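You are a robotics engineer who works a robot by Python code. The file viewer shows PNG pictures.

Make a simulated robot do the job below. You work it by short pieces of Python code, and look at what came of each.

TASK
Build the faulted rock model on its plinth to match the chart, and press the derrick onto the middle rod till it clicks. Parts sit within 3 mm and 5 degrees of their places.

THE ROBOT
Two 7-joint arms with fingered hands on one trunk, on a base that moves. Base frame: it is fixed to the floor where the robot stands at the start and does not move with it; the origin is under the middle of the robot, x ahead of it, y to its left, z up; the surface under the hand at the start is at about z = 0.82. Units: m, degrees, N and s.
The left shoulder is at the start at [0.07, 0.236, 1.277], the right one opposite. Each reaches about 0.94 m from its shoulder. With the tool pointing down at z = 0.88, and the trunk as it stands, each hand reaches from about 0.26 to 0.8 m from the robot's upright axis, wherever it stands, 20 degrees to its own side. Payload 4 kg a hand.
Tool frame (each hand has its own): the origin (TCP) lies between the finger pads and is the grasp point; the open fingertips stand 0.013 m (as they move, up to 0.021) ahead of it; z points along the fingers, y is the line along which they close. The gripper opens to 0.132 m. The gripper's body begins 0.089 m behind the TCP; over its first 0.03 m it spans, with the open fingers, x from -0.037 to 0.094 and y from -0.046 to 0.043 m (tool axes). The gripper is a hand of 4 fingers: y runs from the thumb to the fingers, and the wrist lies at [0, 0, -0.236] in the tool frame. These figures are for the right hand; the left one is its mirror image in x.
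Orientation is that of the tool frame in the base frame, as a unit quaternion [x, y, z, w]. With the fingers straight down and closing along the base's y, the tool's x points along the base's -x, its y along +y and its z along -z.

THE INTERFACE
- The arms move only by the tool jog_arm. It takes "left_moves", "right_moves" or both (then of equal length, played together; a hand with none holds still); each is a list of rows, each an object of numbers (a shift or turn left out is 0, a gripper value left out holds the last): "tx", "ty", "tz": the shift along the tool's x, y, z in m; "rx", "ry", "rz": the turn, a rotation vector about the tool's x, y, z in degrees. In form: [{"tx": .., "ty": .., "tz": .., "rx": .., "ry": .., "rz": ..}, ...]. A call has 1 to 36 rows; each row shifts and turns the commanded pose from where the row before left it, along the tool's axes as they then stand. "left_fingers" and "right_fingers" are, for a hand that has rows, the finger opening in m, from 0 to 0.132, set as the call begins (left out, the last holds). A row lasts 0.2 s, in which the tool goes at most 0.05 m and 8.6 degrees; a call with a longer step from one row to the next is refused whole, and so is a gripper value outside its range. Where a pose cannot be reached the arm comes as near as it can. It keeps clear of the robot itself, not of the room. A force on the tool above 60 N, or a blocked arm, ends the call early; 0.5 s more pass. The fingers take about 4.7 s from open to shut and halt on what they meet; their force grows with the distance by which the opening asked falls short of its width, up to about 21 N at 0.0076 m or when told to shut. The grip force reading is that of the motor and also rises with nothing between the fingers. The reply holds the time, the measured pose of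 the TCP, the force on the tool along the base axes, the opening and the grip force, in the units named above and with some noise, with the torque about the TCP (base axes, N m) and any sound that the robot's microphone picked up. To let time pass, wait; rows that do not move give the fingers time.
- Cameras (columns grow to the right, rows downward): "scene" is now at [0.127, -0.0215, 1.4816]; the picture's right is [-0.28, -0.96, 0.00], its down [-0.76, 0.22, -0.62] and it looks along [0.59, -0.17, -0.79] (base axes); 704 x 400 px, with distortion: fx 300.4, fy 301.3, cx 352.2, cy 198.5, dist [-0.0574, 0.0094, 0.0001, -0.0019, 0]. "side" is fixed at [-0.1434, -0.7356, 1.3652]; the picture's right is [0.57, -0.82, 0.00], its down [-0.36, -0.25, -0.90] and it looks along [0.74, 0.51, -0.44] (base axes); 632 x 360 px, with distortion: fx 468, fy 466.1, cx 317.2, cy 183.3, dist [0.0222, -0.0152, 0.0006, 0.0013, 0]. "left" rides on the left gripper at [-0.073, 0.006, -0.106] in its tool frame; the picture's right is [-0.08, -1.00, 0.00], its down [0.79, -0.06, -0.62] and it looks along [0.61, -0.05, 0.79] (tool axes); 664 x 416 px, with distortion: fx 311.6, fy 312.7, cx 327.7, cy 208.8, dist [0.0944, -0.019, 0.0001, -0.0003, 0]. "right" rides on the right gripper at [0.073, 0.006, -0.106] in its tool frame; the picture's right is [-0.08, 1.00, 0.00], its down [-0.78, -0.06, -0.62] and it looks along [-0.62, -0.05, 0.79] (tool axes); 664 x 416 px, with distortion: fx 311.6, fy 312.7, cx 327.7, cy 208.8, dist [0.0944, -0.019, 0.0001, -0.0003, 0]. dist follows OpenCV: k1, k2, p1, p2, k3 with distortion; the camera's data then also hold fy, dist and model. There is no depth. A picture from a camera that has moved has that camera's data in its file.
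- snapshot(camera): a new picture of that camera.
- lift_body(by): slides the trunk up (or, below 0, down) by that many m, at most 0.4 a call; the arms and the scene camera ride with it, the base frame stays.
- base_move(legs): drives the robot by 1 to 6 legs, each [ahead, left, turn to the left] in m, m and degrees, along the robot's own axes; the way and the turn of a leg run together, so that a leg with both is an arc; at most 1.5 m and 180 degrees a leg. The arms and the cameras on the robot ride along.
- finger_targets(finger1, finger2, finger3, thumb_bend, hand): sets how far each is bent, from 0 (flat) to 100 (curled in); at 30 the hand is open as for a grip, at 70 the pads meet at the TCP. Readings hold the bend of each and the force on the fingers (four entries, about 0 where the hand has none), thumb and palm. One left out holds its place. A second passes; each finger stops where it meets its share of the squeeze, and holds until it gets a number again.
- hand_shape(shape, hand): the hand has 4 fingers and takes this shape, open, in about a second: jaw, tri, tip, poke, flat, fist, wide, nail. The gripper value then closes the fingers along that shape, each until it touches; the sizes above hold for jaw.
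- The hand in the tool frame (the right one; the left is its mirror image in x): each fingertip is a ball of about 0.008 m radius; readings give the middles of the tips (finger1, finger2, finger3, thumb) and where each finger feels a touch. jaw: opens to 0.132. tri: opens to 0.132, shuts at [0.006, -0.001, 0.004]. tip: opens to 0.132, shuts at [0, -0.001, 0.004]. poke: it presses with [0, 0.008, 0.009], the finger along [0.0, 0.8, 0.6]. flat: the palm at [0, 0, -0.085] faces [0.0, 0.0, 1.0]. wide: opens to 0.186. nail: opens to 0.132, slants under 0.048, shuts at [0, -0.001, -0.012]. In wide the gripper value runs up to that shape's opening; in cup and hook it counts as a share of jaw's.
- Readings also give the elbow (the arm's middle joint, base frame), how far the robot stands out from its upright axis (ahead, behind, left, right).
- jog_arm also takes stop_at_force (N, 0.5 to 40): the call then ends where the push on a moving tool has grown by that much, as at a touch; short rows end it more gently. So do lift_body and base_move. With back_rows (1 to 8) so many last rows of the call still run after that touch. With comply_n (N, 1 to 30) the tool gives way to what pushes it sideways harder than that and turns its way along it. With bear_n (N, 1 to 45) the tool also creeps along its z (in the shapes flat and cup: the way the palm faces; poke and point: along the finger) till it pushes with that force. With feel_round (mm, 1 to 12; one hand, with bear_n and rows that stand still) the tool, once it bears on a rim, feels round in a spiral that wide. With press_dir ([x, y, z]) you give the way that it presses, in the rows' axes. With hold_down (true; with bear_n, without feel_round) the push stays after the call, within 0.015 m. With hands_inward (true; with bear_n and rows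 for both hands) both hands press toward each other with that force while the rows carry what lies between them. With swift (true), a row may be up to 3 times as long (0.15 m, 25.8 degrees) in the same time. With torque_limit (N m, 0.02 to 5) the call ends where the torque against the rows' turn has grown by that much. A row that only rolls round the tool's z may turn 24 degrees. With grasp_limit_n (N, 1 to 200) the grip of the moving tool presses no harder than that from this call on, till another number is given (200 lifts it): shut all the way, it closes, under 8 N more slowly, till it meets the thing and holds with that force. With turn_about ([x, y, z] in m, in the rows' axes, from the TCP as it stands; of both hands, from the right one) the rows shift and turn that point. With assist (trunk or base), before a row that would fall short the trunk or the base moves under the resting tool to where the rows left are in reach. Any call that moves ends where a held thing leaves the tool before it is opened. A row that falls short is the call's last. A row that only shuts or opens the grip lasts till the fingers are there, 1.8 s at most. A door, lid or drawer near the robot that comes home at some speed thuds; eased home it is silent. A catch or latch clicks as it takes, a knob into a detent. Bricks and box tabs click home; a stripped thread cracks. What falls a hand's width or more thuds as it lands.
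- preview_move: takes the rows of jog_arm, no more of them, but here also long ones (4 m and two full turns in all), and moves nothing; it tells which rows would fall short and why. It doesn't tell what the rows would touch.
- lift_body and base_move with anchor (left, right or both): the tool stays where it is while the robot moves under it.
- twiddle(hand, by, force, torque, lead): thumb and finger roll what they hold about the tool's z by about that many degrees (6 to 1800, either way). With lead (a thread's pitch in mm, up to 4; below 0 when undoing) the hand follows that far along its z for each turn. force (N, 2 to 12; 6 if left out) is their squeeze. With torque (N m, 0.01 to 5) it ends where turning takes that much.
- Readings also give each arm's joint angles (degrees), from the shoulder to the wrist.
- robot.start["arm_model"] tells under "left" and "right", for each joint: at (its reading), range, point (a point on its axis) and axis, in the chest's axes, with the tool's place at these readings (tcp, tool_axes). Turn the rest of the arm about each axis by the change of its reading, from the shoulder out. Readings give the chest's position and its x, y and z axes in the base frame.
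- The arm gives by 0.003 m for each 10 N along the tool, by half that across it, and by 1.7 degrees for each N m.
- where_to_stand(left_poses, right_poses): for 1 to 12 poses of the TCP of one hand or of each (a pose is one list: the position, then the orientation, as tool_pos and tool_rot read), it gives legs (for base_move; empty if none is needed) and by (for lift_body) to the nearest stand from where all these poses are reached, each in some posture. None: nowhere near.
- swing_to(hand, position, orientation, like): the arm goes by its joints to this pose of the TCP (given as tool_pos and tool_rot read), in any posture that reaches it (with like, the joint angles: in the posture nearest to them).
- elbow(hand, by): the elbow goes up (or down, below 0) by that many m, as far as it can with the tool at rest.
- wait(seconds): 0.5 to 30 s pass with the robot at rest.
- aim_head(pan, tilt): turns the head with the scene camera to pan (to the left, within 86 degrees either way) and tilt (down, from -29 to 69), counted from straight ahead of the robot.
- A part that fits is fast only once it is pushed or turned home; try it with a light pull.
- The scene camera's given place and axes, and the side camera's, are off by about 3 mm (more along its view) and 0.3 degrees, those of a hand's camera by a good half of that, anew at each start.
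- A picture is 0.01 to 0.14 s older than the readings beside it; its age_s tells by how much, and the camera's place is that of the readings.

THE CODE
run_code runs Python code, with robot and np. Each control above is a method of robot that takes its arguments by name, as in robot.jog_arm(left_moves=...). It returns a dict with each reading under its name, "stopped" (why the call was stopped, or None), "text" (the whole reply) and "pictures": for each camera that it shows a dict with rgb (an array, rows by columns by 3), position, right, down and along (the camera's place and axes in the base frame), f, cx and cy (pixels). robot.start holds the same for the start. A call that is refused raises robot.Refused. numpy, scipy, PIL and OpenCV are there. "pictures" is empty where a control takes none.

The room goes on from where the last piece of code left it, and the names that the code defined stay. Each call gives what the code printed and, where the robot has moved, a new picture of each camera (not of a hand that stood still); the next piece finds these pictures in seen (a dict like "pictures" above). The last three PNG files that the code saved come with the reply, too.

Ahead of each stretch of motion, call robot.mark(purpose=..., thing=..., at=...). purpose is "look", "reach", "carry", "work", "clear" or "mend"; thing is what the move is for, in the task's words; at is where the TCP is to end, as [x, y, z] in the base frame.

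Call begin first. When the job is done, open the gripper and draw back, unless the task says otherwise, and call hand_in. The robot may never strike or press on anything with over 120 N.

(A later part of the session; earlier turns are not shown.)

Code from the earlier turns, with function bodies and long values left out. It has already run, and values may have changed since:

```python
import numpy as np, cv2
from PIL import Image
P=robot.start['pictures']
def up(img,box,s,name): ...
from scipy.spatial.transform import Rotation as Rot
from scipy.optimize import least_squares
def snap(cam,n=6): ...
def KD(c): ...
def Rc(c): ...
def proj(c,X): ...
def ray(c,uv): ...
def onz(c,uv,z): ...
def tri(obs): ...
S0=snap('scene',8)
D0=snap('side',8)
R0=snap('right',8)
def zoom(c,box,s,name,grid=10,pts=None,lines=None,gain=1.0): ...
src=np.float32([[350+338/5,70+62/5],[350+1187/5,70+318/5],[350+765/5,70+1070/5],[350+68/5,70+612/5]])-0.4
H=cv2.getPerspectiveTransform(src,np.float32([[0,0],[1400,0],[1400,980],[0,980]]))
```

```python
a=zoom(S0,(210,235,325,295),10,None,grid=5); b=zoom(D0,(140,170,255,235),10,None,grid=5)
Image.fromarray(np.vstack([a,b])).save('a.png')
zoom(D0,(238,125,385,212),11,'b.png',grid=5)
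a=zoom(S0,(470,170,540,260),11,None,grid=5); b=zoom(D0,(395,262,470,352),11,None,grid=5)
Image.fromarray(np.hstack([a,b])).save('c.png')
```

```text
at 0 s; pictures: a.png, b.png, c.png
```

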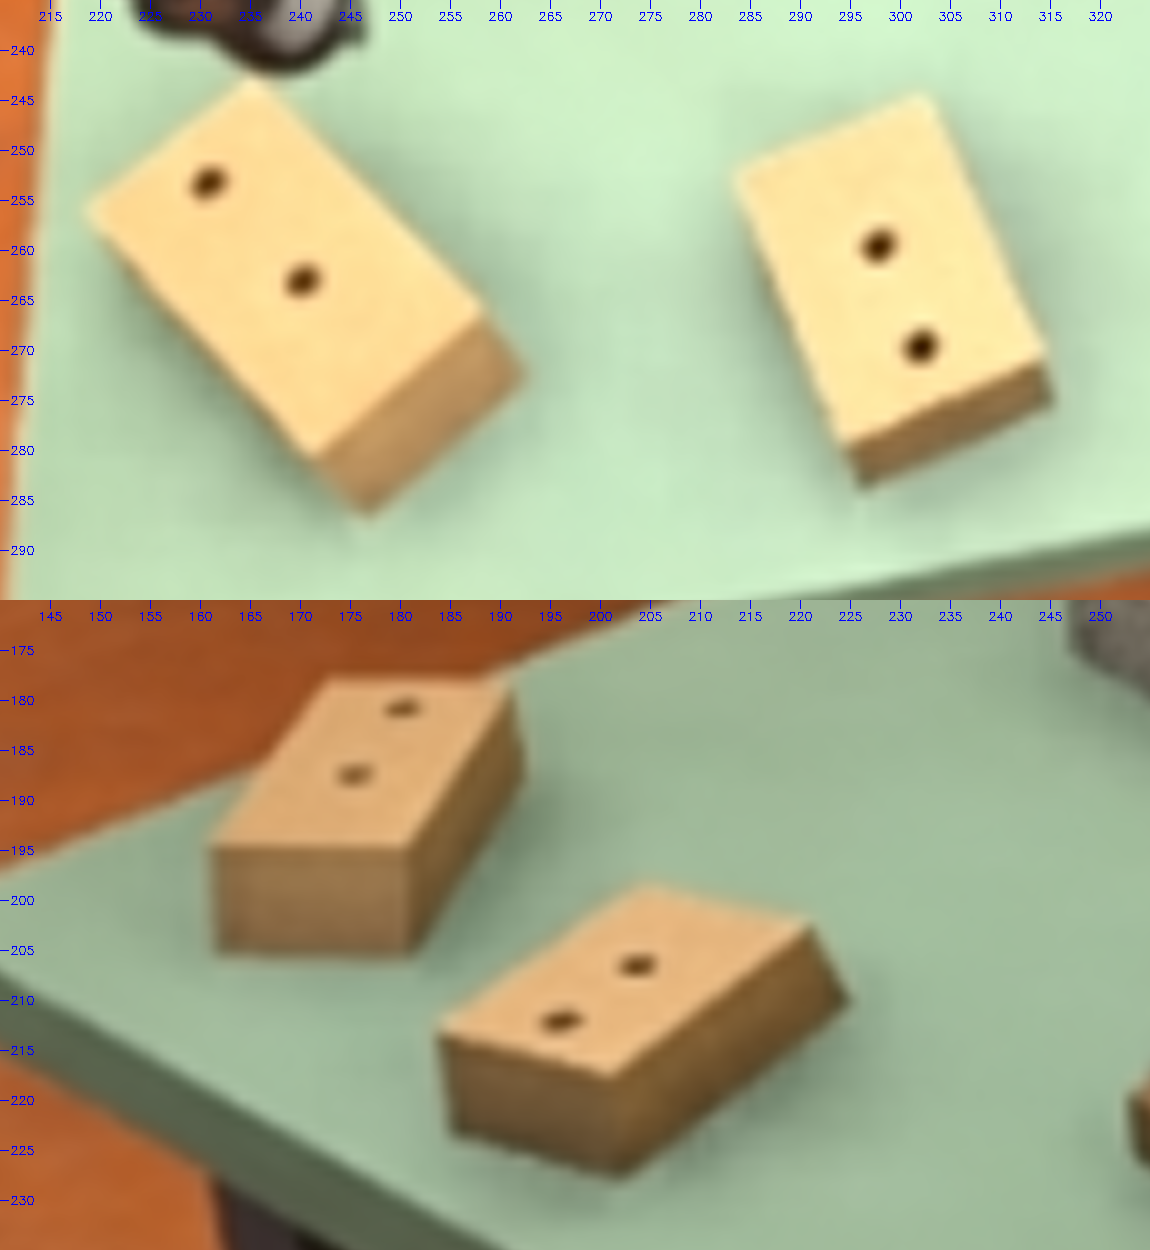

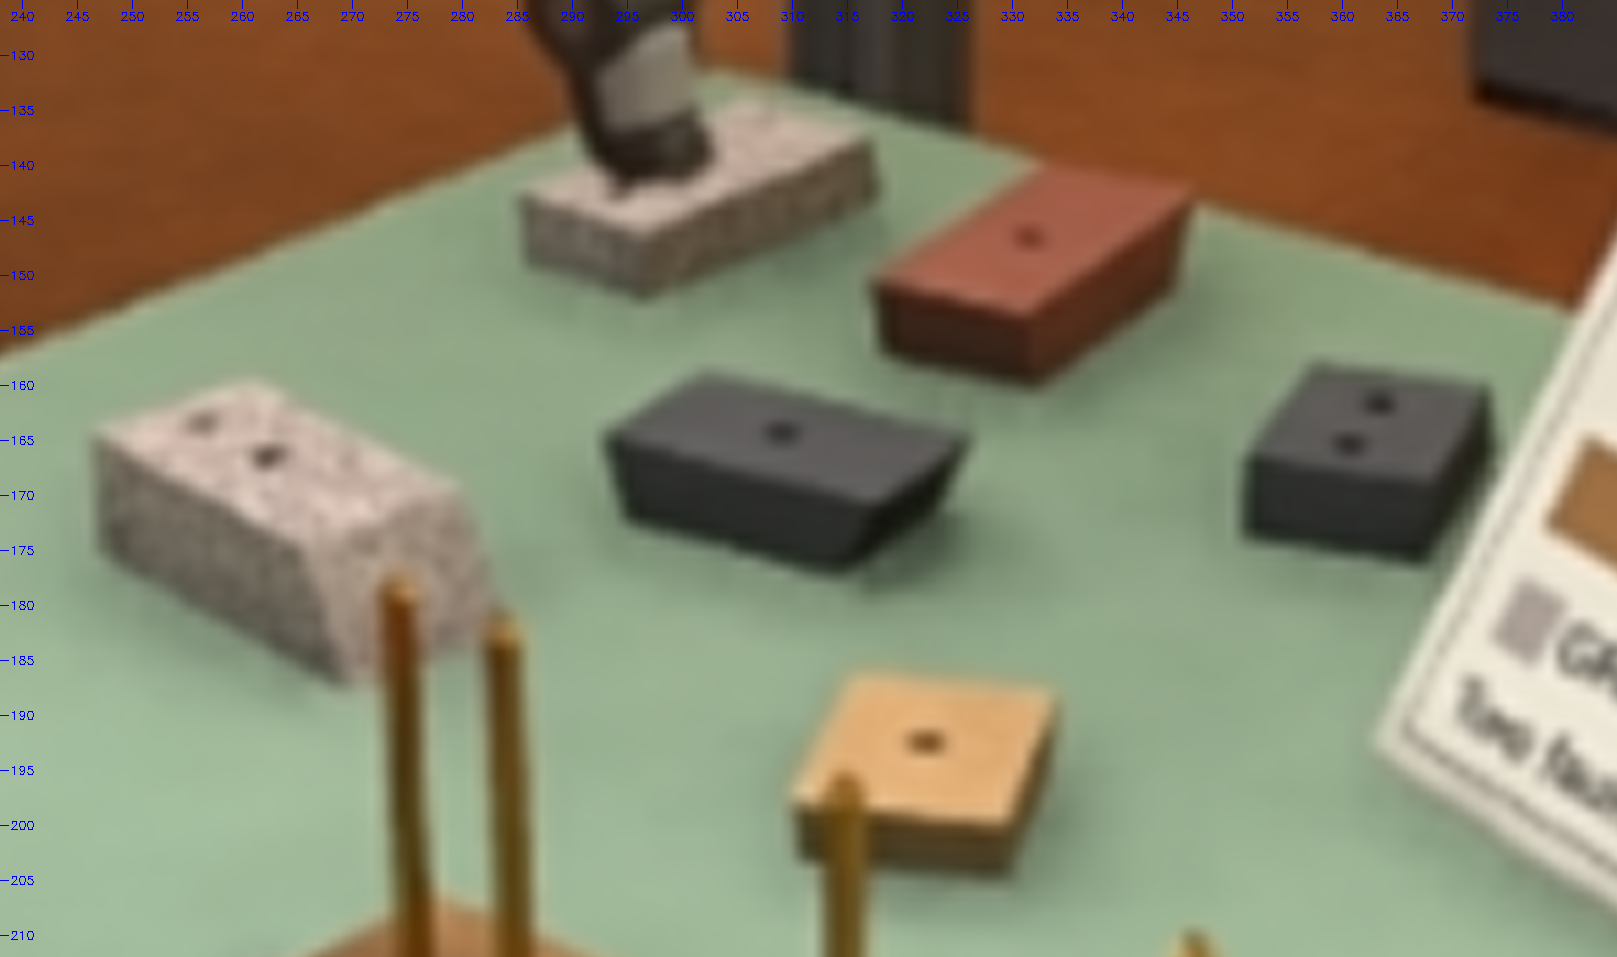

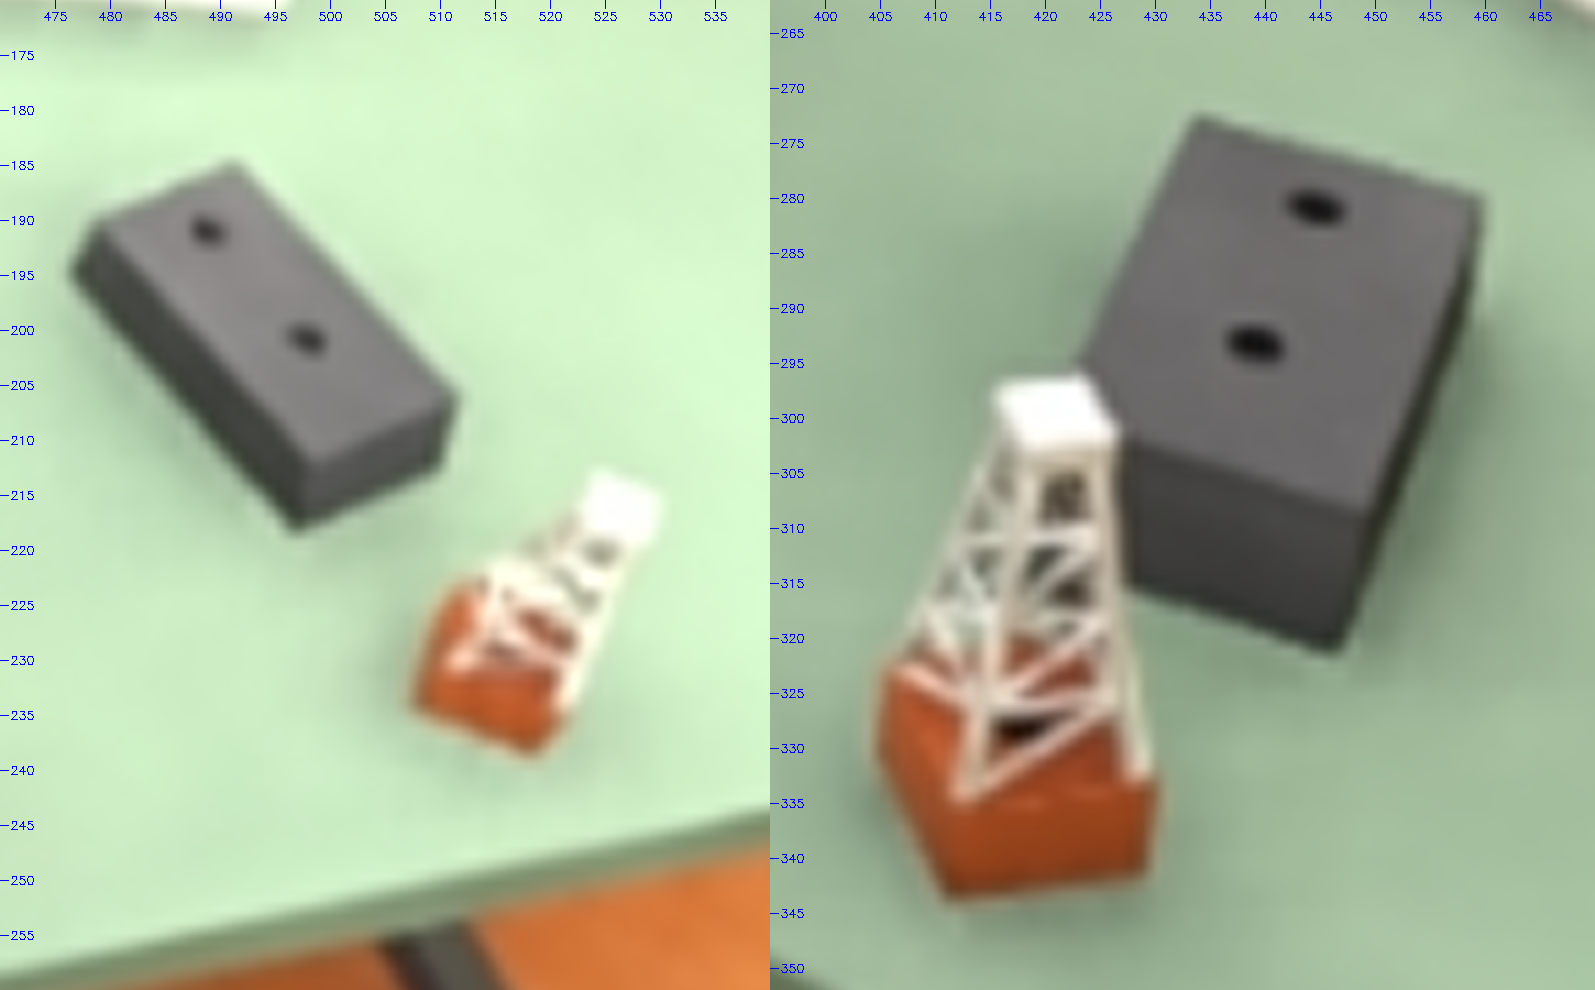

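```python
zoom(R0,(0,0,130,180),7,'a.png',grid=10)
zoom(R0,(490,0,664,140),8,'b.png',grid=10)
```

```text
at 0 s; pictures: a.png, b.png
```

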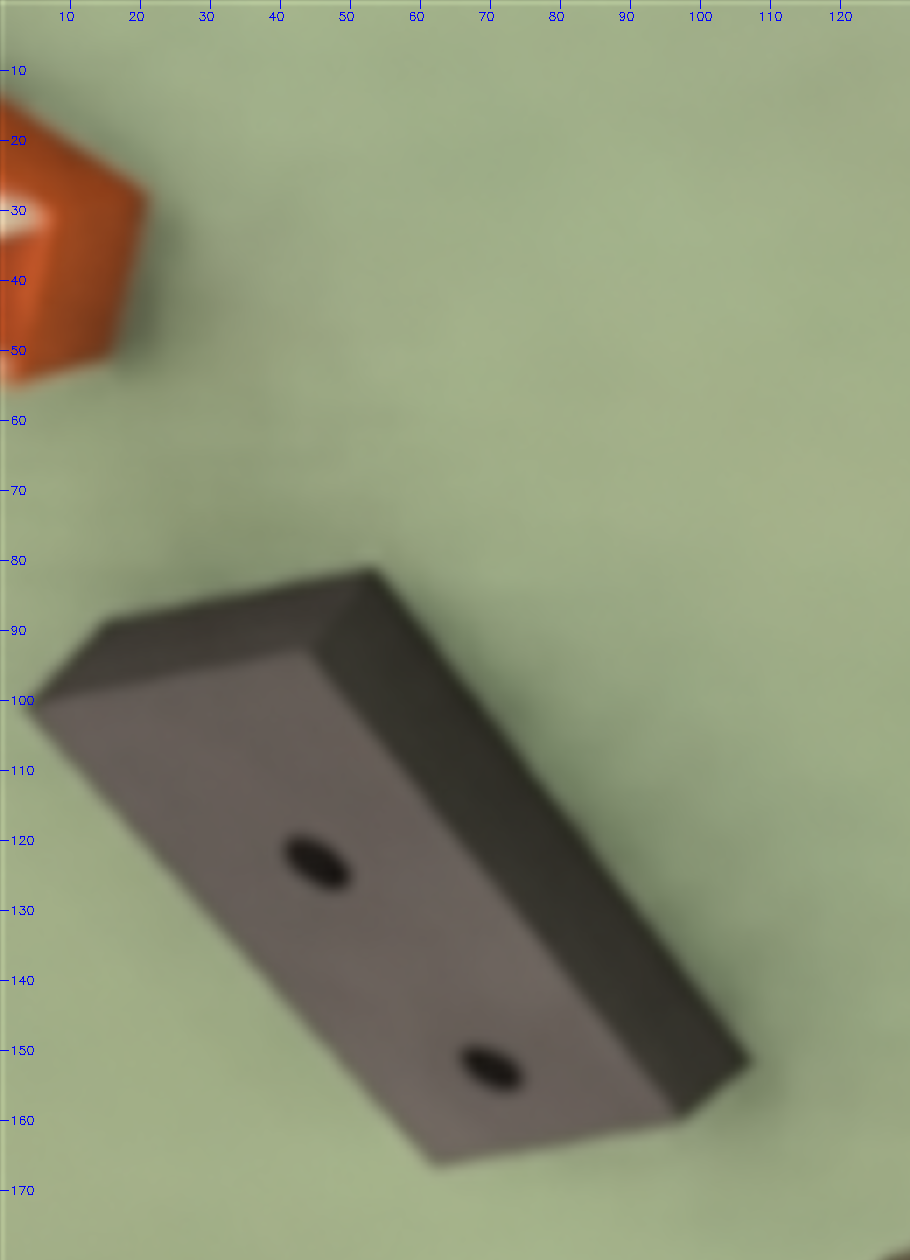

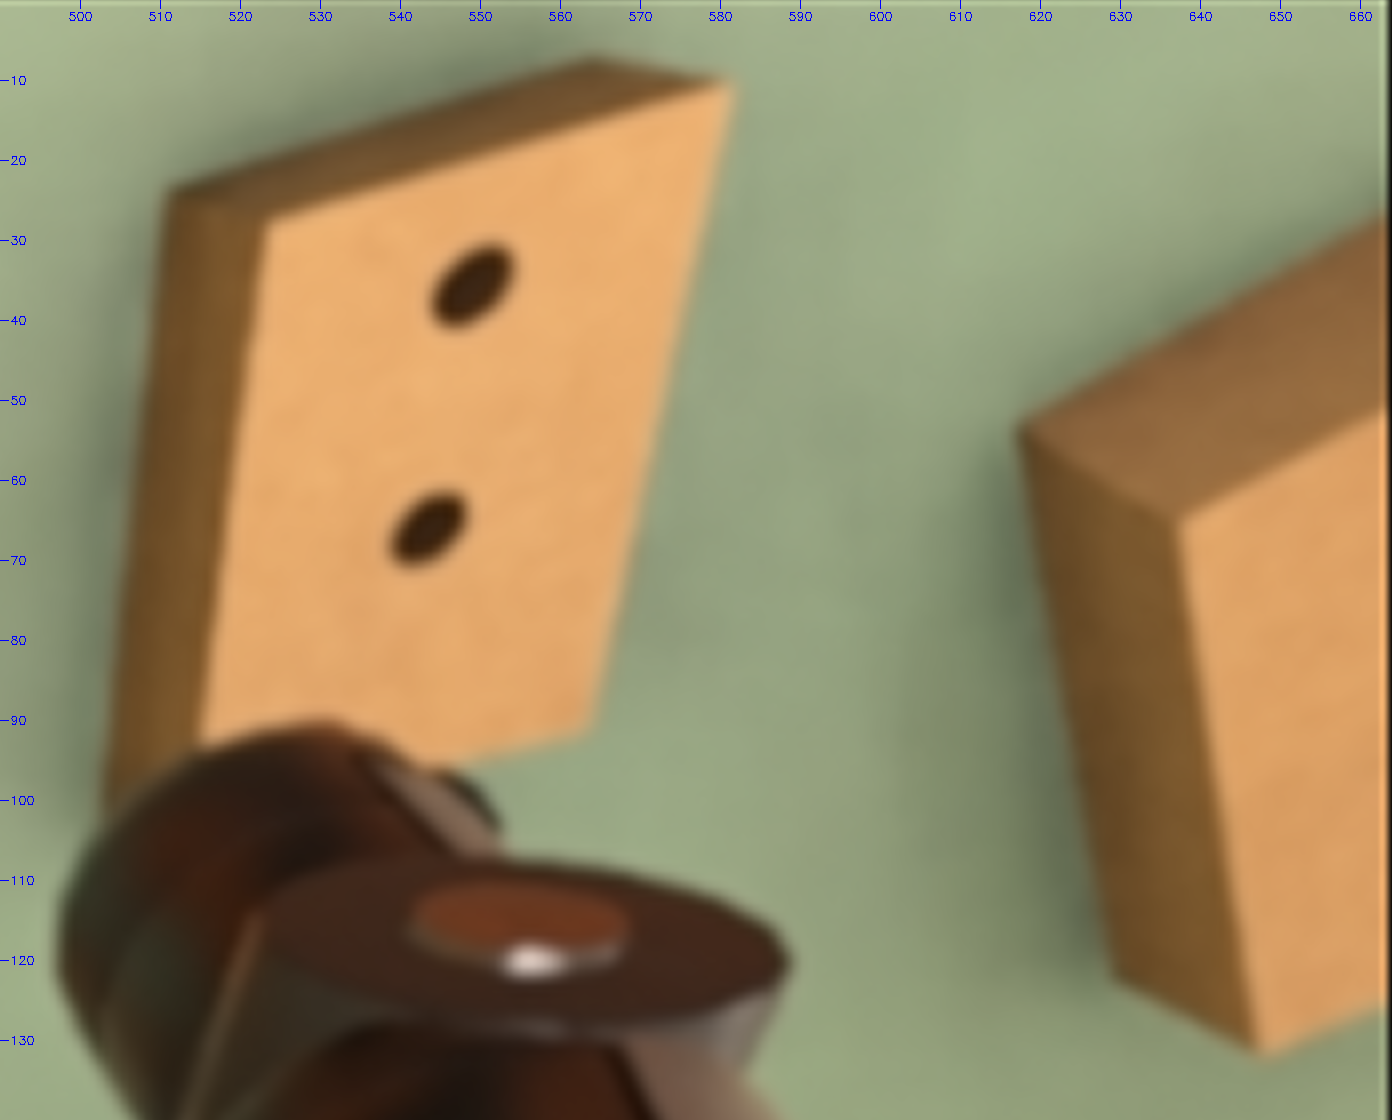

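```python
def Z(x0,y0,s): return lambda a,b:np.array([x0+a/s,y0+b/s])
sa=Z(325,175,11);db=Z(245,170,10);sc=Z(230,112,11);ra=Z(140,80,5);rb=Z(330,190,7)
sd=Z(210,235,10);dd=Z(140,170-60,10);de=Z(238,125,11);sf=Z(470,170,11);df=Z(395-70,262,11);rf=Z(0,0,7);rg=Z(490,0,8)
def blob(c,uv,r):
    g=c['f32'].mean(2); uv=np.array(uv,float)
    for it in range(4):
        x0,y0=int(round(uv[0])),int(round(uv[1])); n=int(r+3)
        ys,xs=np.mgrid[y0-n:y0+n+1,x0-n:x0+n+1]; d=np.hypot(xs-uv[0],ys-uv[1]); p=g[ys,xs]
        bg=np.median(p[(d>r-.7)&(d<r+1)]); w=np.clip(bg-p,0,None); w=np.clip(w-0.2*w[d<r].max(),0,None)*(d<r)
        uv=np.array([(w*xs).sum(),(w*ys).sum()])/w.sum()
    return uv
C={'s':S0,'d':D0,'r':R0}
OBS={
'pFL':{'s':sa(197,692),'d':db(79,496),'r':ra(1400,131)},
'pFR':{'s':sa(1428,468),'d':db(1200,1022),'r':ra(122,122)},
'pBR':{'s':sa(1303,224),'d':db(1425,832)},
'pBL':{'s':sa(138,415),'d':db(325,367),'r':ra(1346,428)},
'pFRb':{'s':sa(1412,505),'d':db(1196,1090),'r':ra(148,98)},
'pFLb':{'s':sa(199,729),'d':db(85,558),'r':ra(1387,109)},
'b1':{'s':sa(307,523),'d':db(309,469),'r':ra(1238,293)},
'b2':{'s':sa(423,501),'d':db(400,510),'r':ra(1126,293)},
'b3':{'s':sa(770,440),'d':db(700,645),'r':ra(790,292)},
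'b4':{'s':sa(1085,387),'d':db(1007,779),'r':ra(473,290)},
'b5':{'s':sa(1232,360),'d':db(1163,850),'r':ra(318,288)},
't1':{'s':sa(308,256),'d':db(291,73),'r':ra(1306,501)},
't2':{'s':sa(441,238),'d':db(387,108),'r':ra(1170,502)},
't3':{'s':sa(820,193),'d':db(699,255),'r':ra(759,485)},
't4':{'s':sa(1156,157),'d':db(1015,400),'r':ra(382,467)},
't5':{'s':sa(1314,135),'d':db(1181,466),'r':ra(196,464)},
}
HO={
'M1':{'s':sc(1246,720),'d':de(926,741),'r':rb(293,290)},
'M2':{'s':sc(728,511),'d':de(781,432),'r':rb(775,608)},
'M3':{'s':sc(589,206),'d':de(1029,237),'r':rb(779,937)},
'L3o':{'s':sc(1092,263),'d':de(1349,443),'r':rb(284,806)},
'L3i':{'s':sc(1047,210),'d':de(1379,403),'r':rb(311,864)},
'L1o':{'s':sc(359,821),'d':de(203,422)},
'L1i':{'s':sc(470,817),'d':de(267,456)},
'L2o':{'s':sd(921,347),'d':dd(561,1021),'r':rg(473,285)},
'L2i':{'s':sd(878,245),'d':dd(637,965),'r':rg(429,530)},
'R2o':{'s':sd(209,183),'d':dd(402,708)},
'R2i':{'s':sd(303,280),'d':dd(354,774)},
'R3o':{'s':sf(207,231),'d':df(1316,207),'r':rf(491,1069)},
'R3i':{'s':sf(307,339),'d':df(1255,344),'r':rf(317,862)},
}
for k,o in HO.items():
    OBS[k]={}
    for c,uv in o.items():
        r=3.2
        if c=='r': r=8 if k[:2] in('L2','R3') else 4.5
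        if c=='d' and k[:2]=='R3': r=4.5
        if c=='d' and k[:2] in('L1','L3'): r=2.4
        OBS[k][c]=blob(C[c],uv,r)
def adj(c,p):
    q=dict(c); q['position']=c['position']+p[:3]; M=Rot.from_rotvec(p[3:6]).as_matrix()
    R=Rc(c)@M.T; q['right'],q['down'],q['along']=R; return q
names=list(OBS)
X0=np.array([tri([(C[c],uv) for c,uv in OBS[k].items()])[0] for k in names])
for off in (0,0.5,-0.5):
  def res(p):
    cs={c:adj(C[c],p[6*i:6*i+6]) for i,c in enumerate('sdr')}; X=p[18:].reshape(-1,3); r=[]
    for k,x in zip(names,X):
        for c,uv in OBS[k].items(): r+=list((proj(cs[c],x)[0]-uv-off)/(0.12 if k in HO else 0.35))
    for i,s in enumerate((1,1,.6)): r+=list(p[6*i:6*i+3]/(0.0025*s))+list(p[6*i+3:6*i+6]/np.radians(.25*s))
    return np.array(r)
  sol=least_squares(res,np.r_[np.zeros(18),X0.ravel()],x_scale=0.001)
  print(off,sol.cost,np.round(sol.x[:18].reshape(3,6)*[1000,1000,1000,57.3,57.3,57.3],2))
  if off==0: sol0=sol
XB=dict(zip(names,sol0.x[18:].reshape(-1,3)))
CA={c:adj(C[c],sol0.x[6*i:6*i+6]) for i,c in enumerate('sdr')}
for k in names: print(k,np.round(XB[k],4),[np.round(proj(CA[c],XB[k])[0]-uv,1) for c,uv in OBS[k].items()])
```

```text
0 299.36093335664424 [[-0.09  2.27 -5.43 -0.17 -0.52 -0.08]
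 [-0.21 -1.81 -0.25  0.19  0.11  0.13]
 [ 0.11 -0.17  2.04  0.07  0.24 -0.03]]
0.5 301.87321927860444 [[ 0.03  2.61 -4.65 -0.13 -0.6  -0.02]
 [-0.28 -1.35 -0.44  0.21  0.04  0.18]
 [ 0.09 -0.45  1.83  0.05  0.29 -0.05]]
-0.5 298.2991545555061 [[-0.21  1.93 -6.21 -0.2  -0.44 -0.14]
 [-0.14 -2.27 -0.05  0.17  0.18  0.07]
 [ 0.12  0.12  2.25  0.09  0.19 -0.02]]
pFL [ 0.505  -0.1076  0.8352] [array([0.1, 0.2]), array([-0.1,  0. ]), array([0. , 0.1])]
pFR [ 0.4812 -0.4055  0.8347] [array([0.2, 0.2]), array([ 0., -0.]), array([0.1, 0.1])]
pBR [ 0.5588 -0.4115  0.8348] [array([ 0. , -0.2]), array([-0.1,  0.1])]
pBL [ 0.5845 -0.1132  0.8341] [array([-0.4,  0.1]), array([ 0.1, -0.3]), array([-0.2, -0.2])]
pFRb [ 0.4809 -0.4055  0.8193] [array([0.1, 0.2]), array([-0., -0.]), array([0. , 0.1])]
pFLb [ 0.5055 -0.1072  0.8189] [array([-0.1,  0.1]), array([-0.2, -0. ]), array([-0.1,  0.1])]
b1 [ 0.5417 -0.1438  0.8367] [array([-0. , -0.1]), array([ 0.1, -0. ]), array([ 0. , -0.1])]
b2 [ 0.5393 -0.1719  0.8368] [array([0.1, 0.1]), array([ 0.2, -0.1]), array([ 0.1, -0. ])]
b3 [ 0.5327 -0.2568  0.8361] [array([0.2, 0.2]), array([ 0.1, -0.1]), array([0.1, 0. ])]
b4 [ 0.5262 -0.3359  0.8365] [array([ 0.2, -0.1]), array([ 0.1, -0. ]), array([ 0.1, -0.1])]
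b5 [ 0.5231 -0.3738  0.8366] [array([0.2, 0. ]), array([ 0.2, -0.2]), array([ 0.1, -0.1])]
t1 [ 0.5411 -0.1447  0.9349] [array([0.4, 0.3]), array([0.1, 0.1]), array([0.2, 0.2])]
t2 [ 0.5386 -0.1724  0.9353] [array([0.1, 0. ]), array([-0.1,  0.1]), array([0. , 0.1])]
t3 [ 0.5324 -0.2567  0.9282] [array([0.1, 0.2]), array([-0.1,  0.1]), array([-0. ,  0.1])]
t4 [ 0.5256 -0.3349  0.9227] [array([ 0.1, -0. ]), array([-0.3,  0.3]), array([-0.1,  0.2])]
t5 [ 0.5229 -0.3727  0.9216] [array([ 0. , -0.2]), array([-0.4,  0.4]), array([-0.1,  0.2])]
M1 [ 0.6981 -0.1619  0.8367] [array([0.2, 0.2]), array([ 0.2, -0. ]), array([0.2, 0.1])]
M2 [ 0.8071 -0.0438  0.8431] [array([0.1, 0.4]), array([ 0.2, -0.1]), array([0.1, 0.1])]
M3 [ 0.9458 -0.0259  0.8456] [array([0.1, 0.5]), array([0.1, 0.1]), array([0.1, 0.3])]
L3o [ 0.8742 -0.1654  0.8448] [array([-0.3, -1.9]), array([-0.6,  0.3]), array([-0.4, -0.8])]
L3i [ 0.907  -0.1571  0.8432] [array([0.1, 0.5]), array([ 0.1, -0.1]), array([0.1, 0.2])]
L1o [0.7127 0.0642 0.8535] [array([-0. ,  0.3]), array([ 0.2, -0.2])]
L1i [0.7062 0.0372 0.8537] [array([-0. ,  0.2]), array([ 0.2, -0.2])]
L2o [0.444  0.005  0.8468] [array([-0. ,  0.1]), array([ 0. , -0.1]), array([-0.,  0.])]
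L2i [0.4715 0.0098 0.847 ] [array([-0.1,  0.1]), array([ 0.2, -0.1]), array([-0., -0.])]
R2o [0.5271 0.1557 0.8578] [array([ 0.1, -0.9]), array([-0.7,  0.6])]
R2i [0.4989 0.1392 0.8476] [array([-0. ,  0.3]), array([ 0.2, -0.2])]
R3o [ 0.531  -0.5377  0.8418] [array([-0. ,  0.1]), array([-0.,  0.]), array([-0.,  0.])]
R3i [ 0.4933 -0.5426  0.8421] [array([-0.1, -0. ]), array([ 0., -0.]), array([-0., -0.])]
at 0 s; pictures: none, as the robot has not moved
```

```python
from scipy.ndimage import map_coordinates
OBS['L3o']['s']=HO['L3o']['s']; OBS['R2o']['d']=HO['R2o']['d']
k=0.0002355
G=dict(zt=0.819,vF=-0.025,vB=0.019,uL=(148-686)*k,uR=(1249-686)*k,fL=(590-686)*k,sL=0.48,fR=(813-686)*k,sR=0.265,g=0.001,
 r1=(205-686)*k,r2=(325-686)*k,r4=(1023-686)*k,r5=(1185-686)*k,tL=0.033,tR=0.022,tS=0.028,tH=0.023,tM1=0.018,tM3=0.025,
 pL=(60-686)*k,pR=(1335-686)*k,pF=-0.04,pB=0.04,pT=0.016)
def span(n,G):
    t={'L':[G['tL'],G['tS'],G['tH']],'R':[G['tR'],G['tS'],G['tH']],'M':[G['tM1'],G['tH'],G['tM3']]}[n[0]]
    i=int(n[1])-1; return sum(t[:i]),sum(t[:i+1])
def shape(n,G):
    "8 corners (model u,v; z from the part's underside) and holes on top"
    vF,vB=G['vF'],G['vB']
    if n=='P': a=lambda z:G['pL'];b=lambda z:G['pR'];z0,z1=0,G['pT'];vF,vB=G['pF'],G['pB'];hs=[G['r1'],G['r2'],0,G['r4'],G['r5']]
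    elif n=='D': w=G['dW']/2;a=lambda z:-w;b=lambda z:w;z0,z1=0,G['dT'];vF,vB=-w,w;hs=[0]
    else:
        z0,z1=span(n,G); g=G['g']/2
        if n[0]=='L': a=lambda z:G['uL'];b=lambda z:G['fL']-G['sL']*z-g;hs=[G['r1'],G['r2']]
        if n[0]=='R': a=lambda z:G['fR']+G['sR']*z+g;b=lambda z:G['uR'];hs=[G['r5'],G['r4']]
        if n[0]=='M': a=lambda z:G['fL']-G['sL']*z+g;b=lambda z:G['fR']+G['sR']*z-g;hs=[0]
    t=z1-z0
    V=np.array([[a(z0),vF,0],[b(z0),vF,0],[b(z0),vB,0],[a(z0),vB,0],[a(z1),vF,t],[b(z1),vF,t],[b(z1),vB,t],[a(z1),vB,t]])
    return V,np.array([[h,0,t] for h in hs])
FACES=[(0,3,2,1),(4,5,6,7),(0,1,5,4),(1,2,6,5),(2,3,7,6),(3,0,4,7)]
EDG={}
for fi,f in enumerate(FACES):
    for i in range(4): EDG.setdefault(tuple(sorted((f[i],f[(i+1)%4]))),[]).append(fi)
def Rz(t): return np.array([[np.cos(t),-np.sin(t),0],[np.sin(t),np.cos(t),0],[0,0,1]])
def place(V,pose,G): return V@Rz(pose[2]).T+[pose[0],pose[1],G['zt']]
def vis_edges(c,V):
    vis=[]
    for f in FACES:
        n=np.cross(V[f[1]]-V[f[0]],V[f[3]]-V[f[0]]);d=c['position']-V[list(f)].mean(0)
        vis.append(n@d/np.linalg.norm(n)/np.linalg.norm(d))
    return [(e,(vis[f[0]]>0)+0+(vis[f[1]]>0)) for e,f in EDG.items() if max(vis[f[0]],vis[f[1]])>0]
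def lin(c):
    if 'lin' not in c: c['lin']=(c['f32'] if 'f32' in c else c['rgb'].astype(np.float32))
    return c['lin']
def find_edges(c,V,rng=2.0,step=2.0,thr=6,mask=None):
    img=lin(c);out=[];H,W=img.shape[:2]
    for e,nv in vis_edges(c,V):
        a,b=proj(c,V[list(e)]);L=np.linalg.norm(b-a)
        if L<6 or L>2000: continue
        m=min(3/L,.4); ts=np.linspace(m,1-m,max(1,int((L-6)/step)+1))
        X=V[e[0]]+ts[:,None]*(V[e[1]]-V[e[0]]);p=proj(c,X);d=proj(c,X+1e-3*(V[e[1]]-V[e[0]]))-p;d/=np.linalg.norm(d,axis=1,keepdims=True)
        for t,pp,ddd in zip(ts,p,d):
            if not(rng+2<pp[0]<W-rng-3 and rng+2<pp[1]<H-rng-3): continue
            if mask is not None and mask[int(round(pp[1])),int(round(pp[0]))]: continue
            n=np.array([-ddd[1],ddd[0]]);s=np.arange(-rng-.75,rng+.76,.25)
            q=pp[None,None]+s[:,None,None]*n+np.array([-.8,0,.8])[None,:,None]*ddd
            pr=np.stack([map_coordinates(img[...,ch],[q[...,1],q[...,0]],order=1).mean(1) for ch in range(3)],1)
            gr=np.linalg.norm(pr[6:]-pr[:-6],axis=1)/1.5;ss=s[3:-3];i=gr.argmax()
            if i<2 or i>len(gr)-3 or gr[i]<thr: continue
            w=np.clip(gr-0.75*gr[i],0,None)*(abs(ss-ss[i])<1.6);o=(w*ss).sum()/w.sum()
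            out.append((e[0],e[1],t,*(pp+o*n),*n,nv))
    return np.array(out).reshape(-1,8)
def edge_res(c,V,E):
    if len(E)==0: return np.zeros(0)
    i=E[:,0].astype(int);j=E[:,1].astype(int);X=V[i]+E[:,2:3]*(V[j]-V[i])
    return ((proj(c,X)-E[:,3:5])*E[:,5:7]).sum(1)
def wire(c,V): return [proj(c,np.linspace(V[e[0]],V[e[1]],6)) for e,nv in vis_edges(c,V)]
G['dW']=0.03;G['dT']=0.018
OBS['R1o']={'s':blob(S0,sc(199,353),2.6)};OBS['R1i']={'s':blob(S0,sc(204,268),2.6)}
POSE={}
for n in ('L1','L2','L3','R1','R2','R3'):
    V,h=shape(n,G);o=onz(CA['s'],OBS[n+'o']['s'],G['zt']+h[0,2])[0];i=onz(CA['s'],OBS[n+'i']['s'],G['zt']+h[0,2])[0]
    d=(i-o) if n[0]=='L' else (o-i);th=np.arctan2(d[1],d[0]);m=(o+i)/2-Rz(th)@h.mean(0);POSE[n]=np.array([m[0],m[1],th])
for n,(a,b) in {'M1':(sc(1103,693),sc(1254,840)),'M2':(sc(609,600),sc(896,533)),'M3':(sc(480,122),sc(545,322))}.items():
    A,B=onz(CA['s'],[a,b],XB[n][2]);POSE[n]=np.array([*XB[n][:2],np.arctan2(*(B-A)[1::-1])])
d=XB['b5']-XB['b1'];POSE['P']=np.array([*XB['b3'][:2],np.arctan2(d[1],d[0])])
A,B,Cc=onz(CA['d'],[df(873,755),df(947,906),df(1148,877)],G['zt']);print(A,B,Cc,np.linalg.norm(A-B),np.linalg.norm(B-Cc))
POSE['D']=np.array([*((A+Cc)/2)[:2],np.arctan2(*(Cc-B)[1::-1])])
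for n in ('M1','M2','M3'):
    best=[]
    for fl in (0,np.pi):
        p=POSE[n]+[0,0,fl];V,h=shape(n,G)
        for it in range(4):
            Es={c:find_edges(CA[c],place(V,p,G),rng=3 if it<2 else 2) for c in 'sdr'}
            f=lambda p:np.concatenate([edge_res(CA[c],place(V,p,G),Es[c]) for c in 'sdr']+[3*(proj(CA[c],place(h,p,G))[0]-uv) for c,uv in OBS[n].items()])
            s=least_squares(f,p,loss='soft_l1',f_scale=.4,x_scale=[.001,.001,.02]);p=s.x
        print(n,np.degrees(p[2]).round(1),s.cost/len(s.fun),len(s.fun));best.append((s.cost/len(s.fun),p))
    POSE[n]=min(best,key=lambda t:t[0])[1]
for n,p in POSE.items(): print(n,p[:2].round(4),np.degrees(p[2]).round(1))
def allw(c,ns=None): return sum([wire(c,place(shape(n,G)[0],POSE[n],G)) for n in (ns or POSE)],[])
zoom(CA['s'],(205,110,545,300),4.5,'a.png',lines=allw(CA['s']))
zoom(CA['d'],(150,120,480,350),4.5,'b.png',lines=allw(CA['d']))
zoom(CA['r'],(0,0,664,416),2.3,'c.png',grid=50,lines=allw(CA['r']))
```

```text
[ 0.40220499 -0.52342481  0.819     ] [ 0.38136913 -0.54463823  0.819     ] [ 0.40267623 -0.56553269  0.819     ] 0.029734527715529174 0.029842439086646754
M1 -157.4 0.18635839697426215 133
M1 23.4 0.14116372118104553 112
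M2 -87.8 0.12035690627230486 169
M2 93.3 0.10736163467348157 163
M3 -176.2 0.12388988193137826 122
M3 4.1 0.17326450747181435 128
L1 [ 0.6885 -0.0457] -103.6
L2 [0.5557 0.0238] 9.6
L3 [ 0.9931 -0.1358] 14.9
R1 [1.037  0.0798] 173.7
R2 [0.4322 0.0972] 31.8
R3 [ 0.4147 -0.5536] 7.7
M1 [ 0.6945 -0.1621] 23.4
M2 [ 0.8042 -0.0445] 93.3
M3 [ 0.9484 -0.0274] -176.2
P [ 0.5327 -0.2568] -94.6
D [ 0.4024 -0.5445] -44.4
at 0 s; pictures: a.png, b.png, c.png
```

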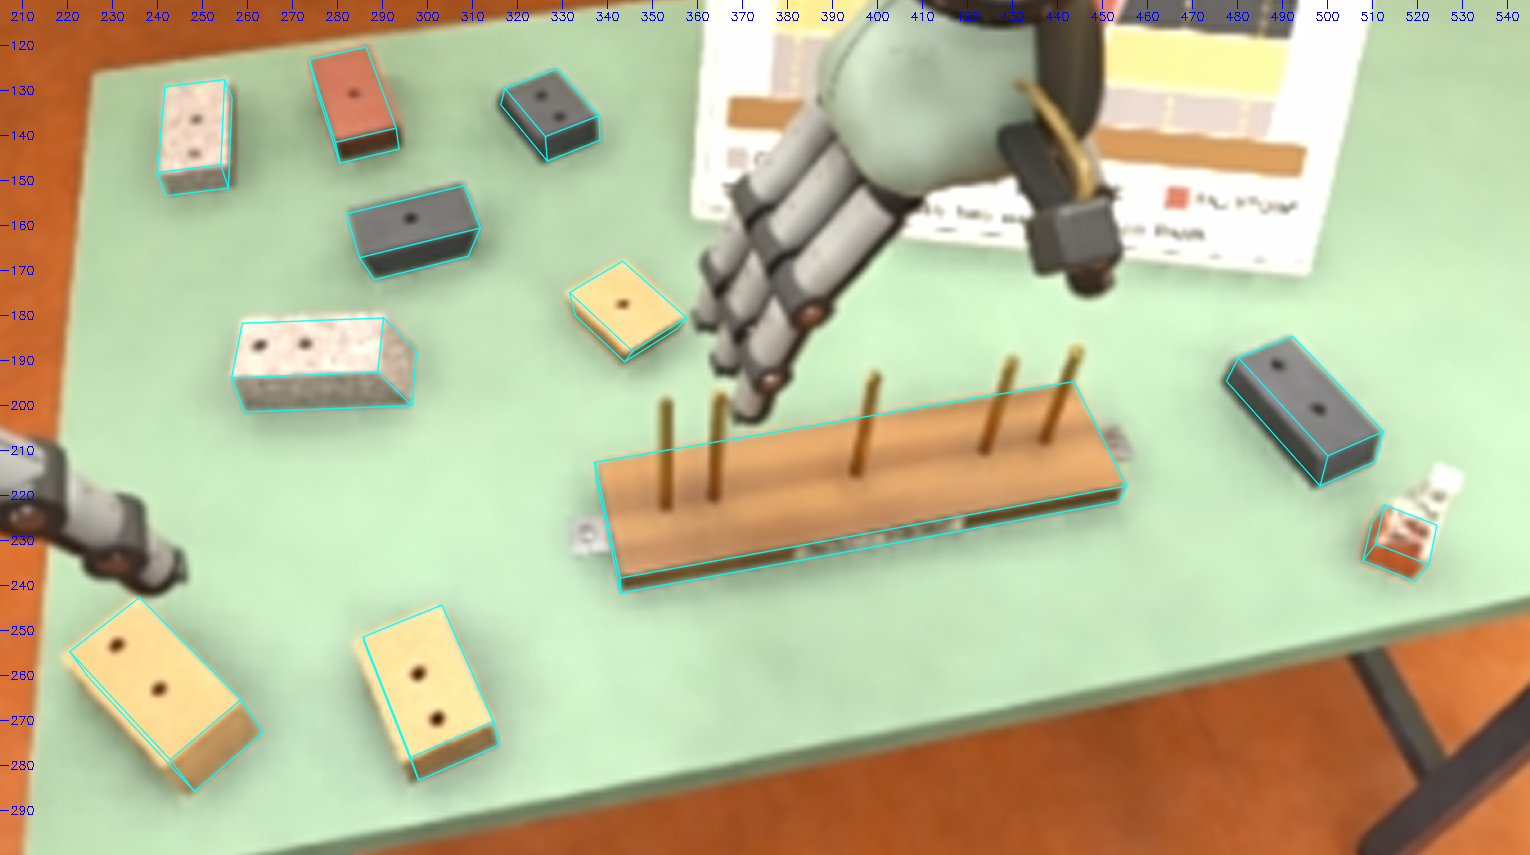

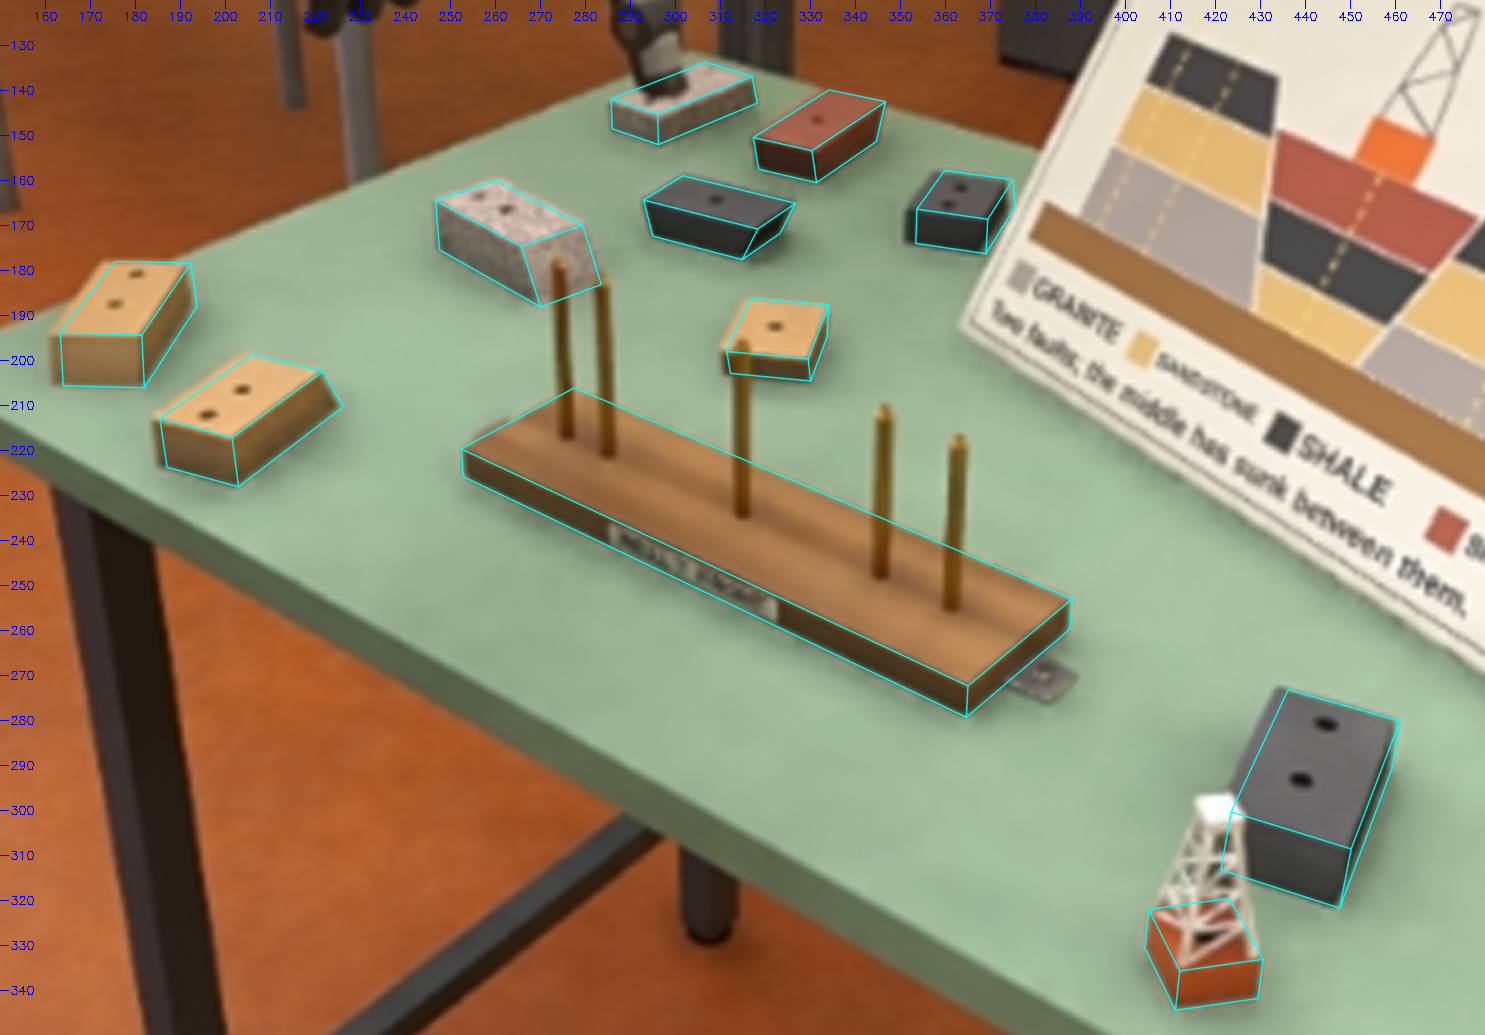

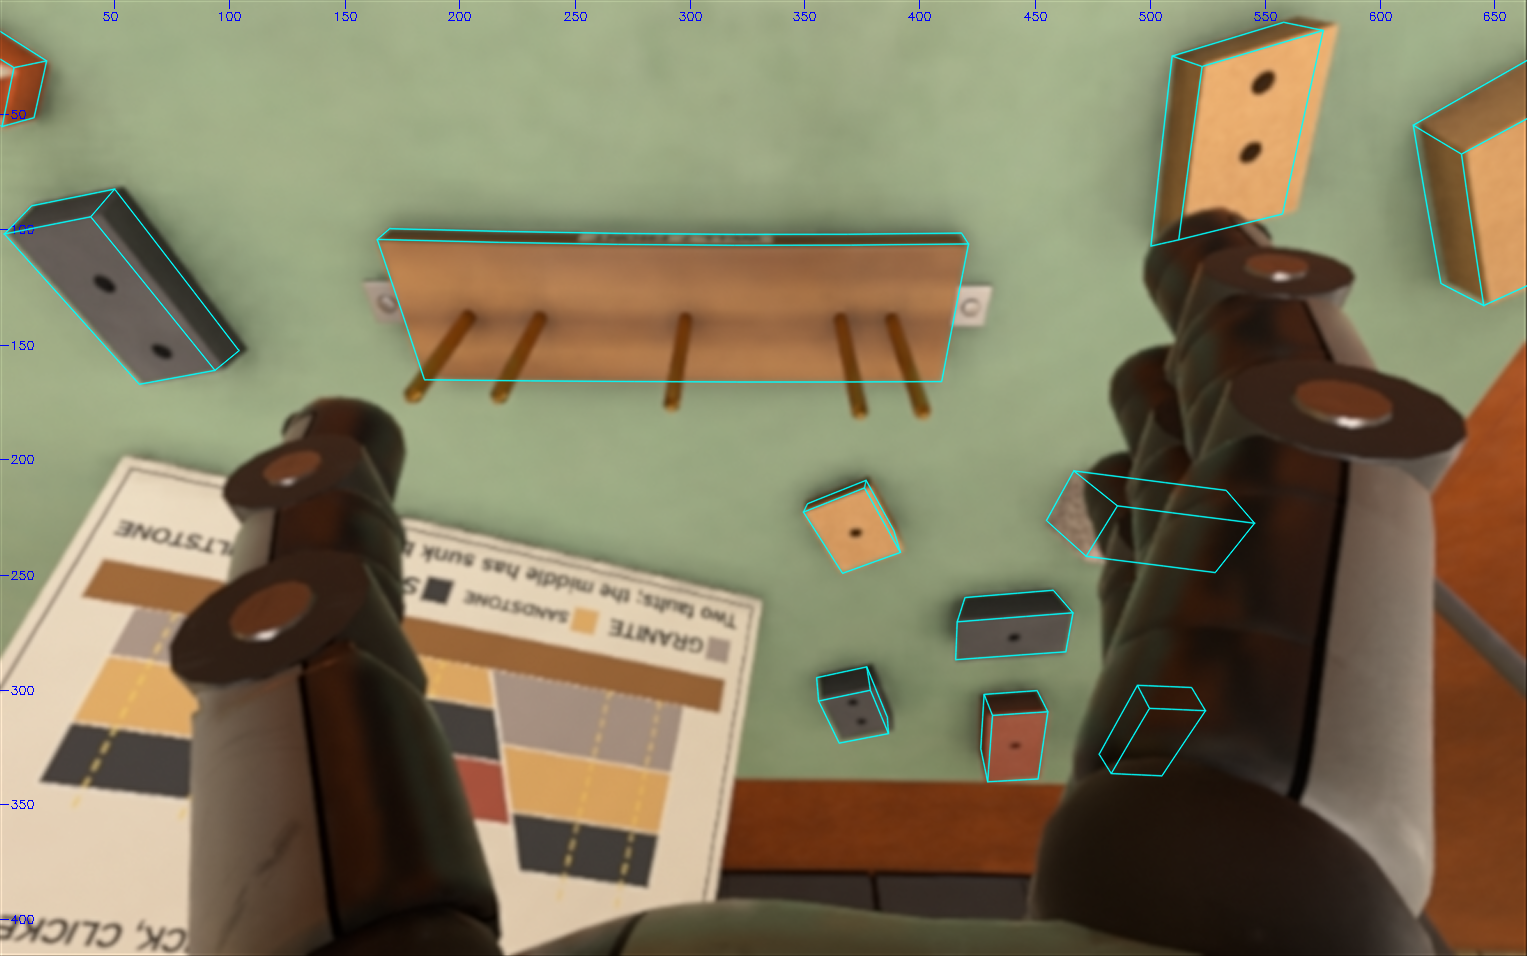

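```python
G['vF']=-0.023;G['vB']=0.023
MASK={c:np.zeros(C[c]['rgb'].shape[:2],np.uint8) for c in 'sdr'}
cv2.fillPoly(MASK['r'],[np.int32([[492,92],[540,85],[640,160],[630,416],[450,416],[466,200]])],1)
cv2.rectangle(MASK['d'],(286,120),(305,145),1,-1);cv2.rectangle(MASK['d'],(271,175),(288,218),1,-1);cv2.rectangle(MASK['d'],(311,194),(319,230),1,-1)
cv2.rectangle(MASK['d'],(342,225),(350,245),1,-1);cv2.rectangle(MASK['d'],(358,225),(366,250),1,-1)
cv2.fillPoly(MASK['d'],[np.int32([[414,293],[428,293],[431,335],[411,337],[404,322]])],1)
cv2.fillPoly(MASK['s'],[np.int32([[512,221],[524,210],[532,215],[523,235],[510,232]])],1)
for i in '12345':
    for c in 'sr': cv2.line(MASK[c],tuple(np.int32(OBS['b'+i][c])),tuple(np.int32(OBS['t'+i][c])),1,7 if c=='s' else 14)
def hobs(n):
    if n in('M1','M2','M3'): return [(0,c,uv) for c,uv in OBS[n].items()]
    if n[0] in 'LR': return [(i,c,uv) for i,s in enumerate('oi') for c,uv in OBS[n+s].items()]
    return []
camp=sol0.x[:18].copy()
def globalfit(POSE,G,camp,its=3):
    gk=list(G);ns=list(POSE);g0=np.array([G[k] for k in gk])
    p=np.r_[camp,g0,np.concatenate([POSE[n] for n in ns])]
    def un(p):
        return {c:adj(C[c],p[6*i:6*i+6]) for i,c in enumerate('sdr')},dict(zip(gk,p[18:18+len(gk)])),dict(zip(ns,p[18+len(gk):].reshape(-1,3)))
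    for it in range(its):
        cs,g,ps=un(p)
        Es={(n,c):find_edges(cs[c],place(shape(n,g)[0],ps[n],g),rng=2.5 if it==0 else 1.75,mask=MASK[c]) for n in ns for c in 'sdr'}
        def f(p,by=False):
            cs,g,ps=un(p);r=[];B={}
            for n in ns:
                V,h=shape(n,g);V=place(V,ps[n],g);h=place(h,ps[n],g)
                rr=np.concatenate([edge_res(cs[c],V,Es[n,c])/.35 for c in 'sdr']+[(proj(cs[c],h[i])[0]-uv)/.1 for i,c,uv in hobs(n)]);r.append(rr);B[n]=round(float(np.mean(np.minimum(rr**2,9))),2)
            for i,s in enumerate((1,1,.6)): r+=[p[6*i:6*i+3]/(0.0025*s),p[6*i+3:6*i+6]/np.radians(.25*s)]
            r.append((p[18:18+len(gk)]-g0)/np.array([.03 if k in('sL','sR') else .003 for k in gk]))
            return B if by else np.concatenate(r)
        s=least_squares(f,p,loss='soft_l1',x_scale=.001,max_nfev=12);p=s.x
    return (*un(p),p[:18],f(p,True))
for c in C: lin(C[c])
CA,G,POSE,camp,B=globalfit(POSE,G,camp);print(B)
P2={n:p+([0,0,np.pi] if n[0]=='M' else 0) for n,p in POSE.items()}
alt=globalfit(P2,G,camp);print(alt[4])
print({k:round(v*1000,1) for k,v in G.items()});print(np.round(camp.reshape(3,6)*[1000,1000,1000,57.3,57.3,57.3],2))
for n,p in POSE.items(): print(n,p[:2].round(4),np.degrees(p[2]).round(1),np.degrees(alt[2][n][2]).round(1))
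rows=[]
for n in ('M1','M2','M3'):
  row=[]
  for (cs,g,ps) in ((CA,G,POSE),alt[:3]):
    r2=[]
    for c in 'sdr':
        V,h=shape(n,g);V=place(V,ps[n],g);m=proj(cs[c],V).mean(0).round();w=30 if c=='r' else 20
        r2.append(zoom(cs[c],(m[0]-w,m[1]-w,m[0]+w,m[1]+w),240/w,None,grid=0,lines=wire(cs[c],V),pts=proj(cs[c],place(h,ps[n],g))))
    row.append(np.hstack(r2))
  Image.fromarray(np.vstack(row)).save(n+'.png')
```

```text
{'L1': 0.36, 'L2': 0.23, 'L3': 0.59, 'R1': 0.35, 'R2': 0.41, 'R3': 0.24, 'M1': 1.22, 'M2': 0.18, 'M3': 0.74, 'P': 0.72, 'D': 0.6}
{'L1': 0.36, 'L2': 0.22, 'L3': 0.68, 'R1': 0.34, 'R2': 0.41, 'R3': 0.24, 'M1': 0.52, 'M2': 0.49, 'M3': 1.12, 'P': 0.72, 'D': 0.62}
{'zt': np.float64(818.9), 'vF': np.float64(-24.1), 'vB': np.float64(24.1), 'uL': np.float64(-128.1), 'uR': np.float64(132.1), 'fL': np.float64(-24.3), 'sL': np.float64(472.0), 'fR': np.float64(28.5), 'sR': np.float64(273.1), 'g': np.float64(0.5), 'r1': np.float64(-114.1), 'r2': np.float64(-86.1), 'r4': np.float64(78.3), 'r5': np.float64(116.2), 'tL': np.float64(33.3), 'tR': np.float64(21.4), 'tS': np.float64(27.3), 'tH': np.float64(22.8), 'tM1': np.float64(16.8), 'tM3': np.float64(24.9), 'pL': np.float64(-147.4), 'pR': np.float64(152.8), 'pF': np.float64(-39.7), 'pB': np.float64(39.7), 'pT': np.float64(16.1), 'dW': np.float64(29.8), 'dT': np.float64(16.8)}
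[[ 2.23 -0.38 -3.33 -0.15 -0.25  0.03]
 [-0.   -2.34  0.34  0.1   0.12  0.07]
 [-0.65  0.87  0.7  -0.24  0.03 -0.09]]
L1 [ 0.687  -0.0481] -103.4 -103.2
L2 [0.5567 0.0231] 10.1 10.1
L3 [ 0.9924 -0.1367] 14.7 14.7
R1 [1.0339 0.08  ] 174.4 174.5
R2 [0.4333 0.0957] 32.3 32.3
R3 [ 0.4165 -0.5552] 7.7 7.7
M1 [ 0.6978 -0.164 ] 22.4 202.4
M2 [ 0.8082 -0.0448] 93.1 273.0
M3 [ 0.9474 -0.027 ] -175.2 4.9
P [ 0.5331 -0.2585] -94.6 -94.6
D [ 0.4037 -0.5456] -45.7 -45.7
at 0 s; pictures: M1.png, M2.png, M3.png
```

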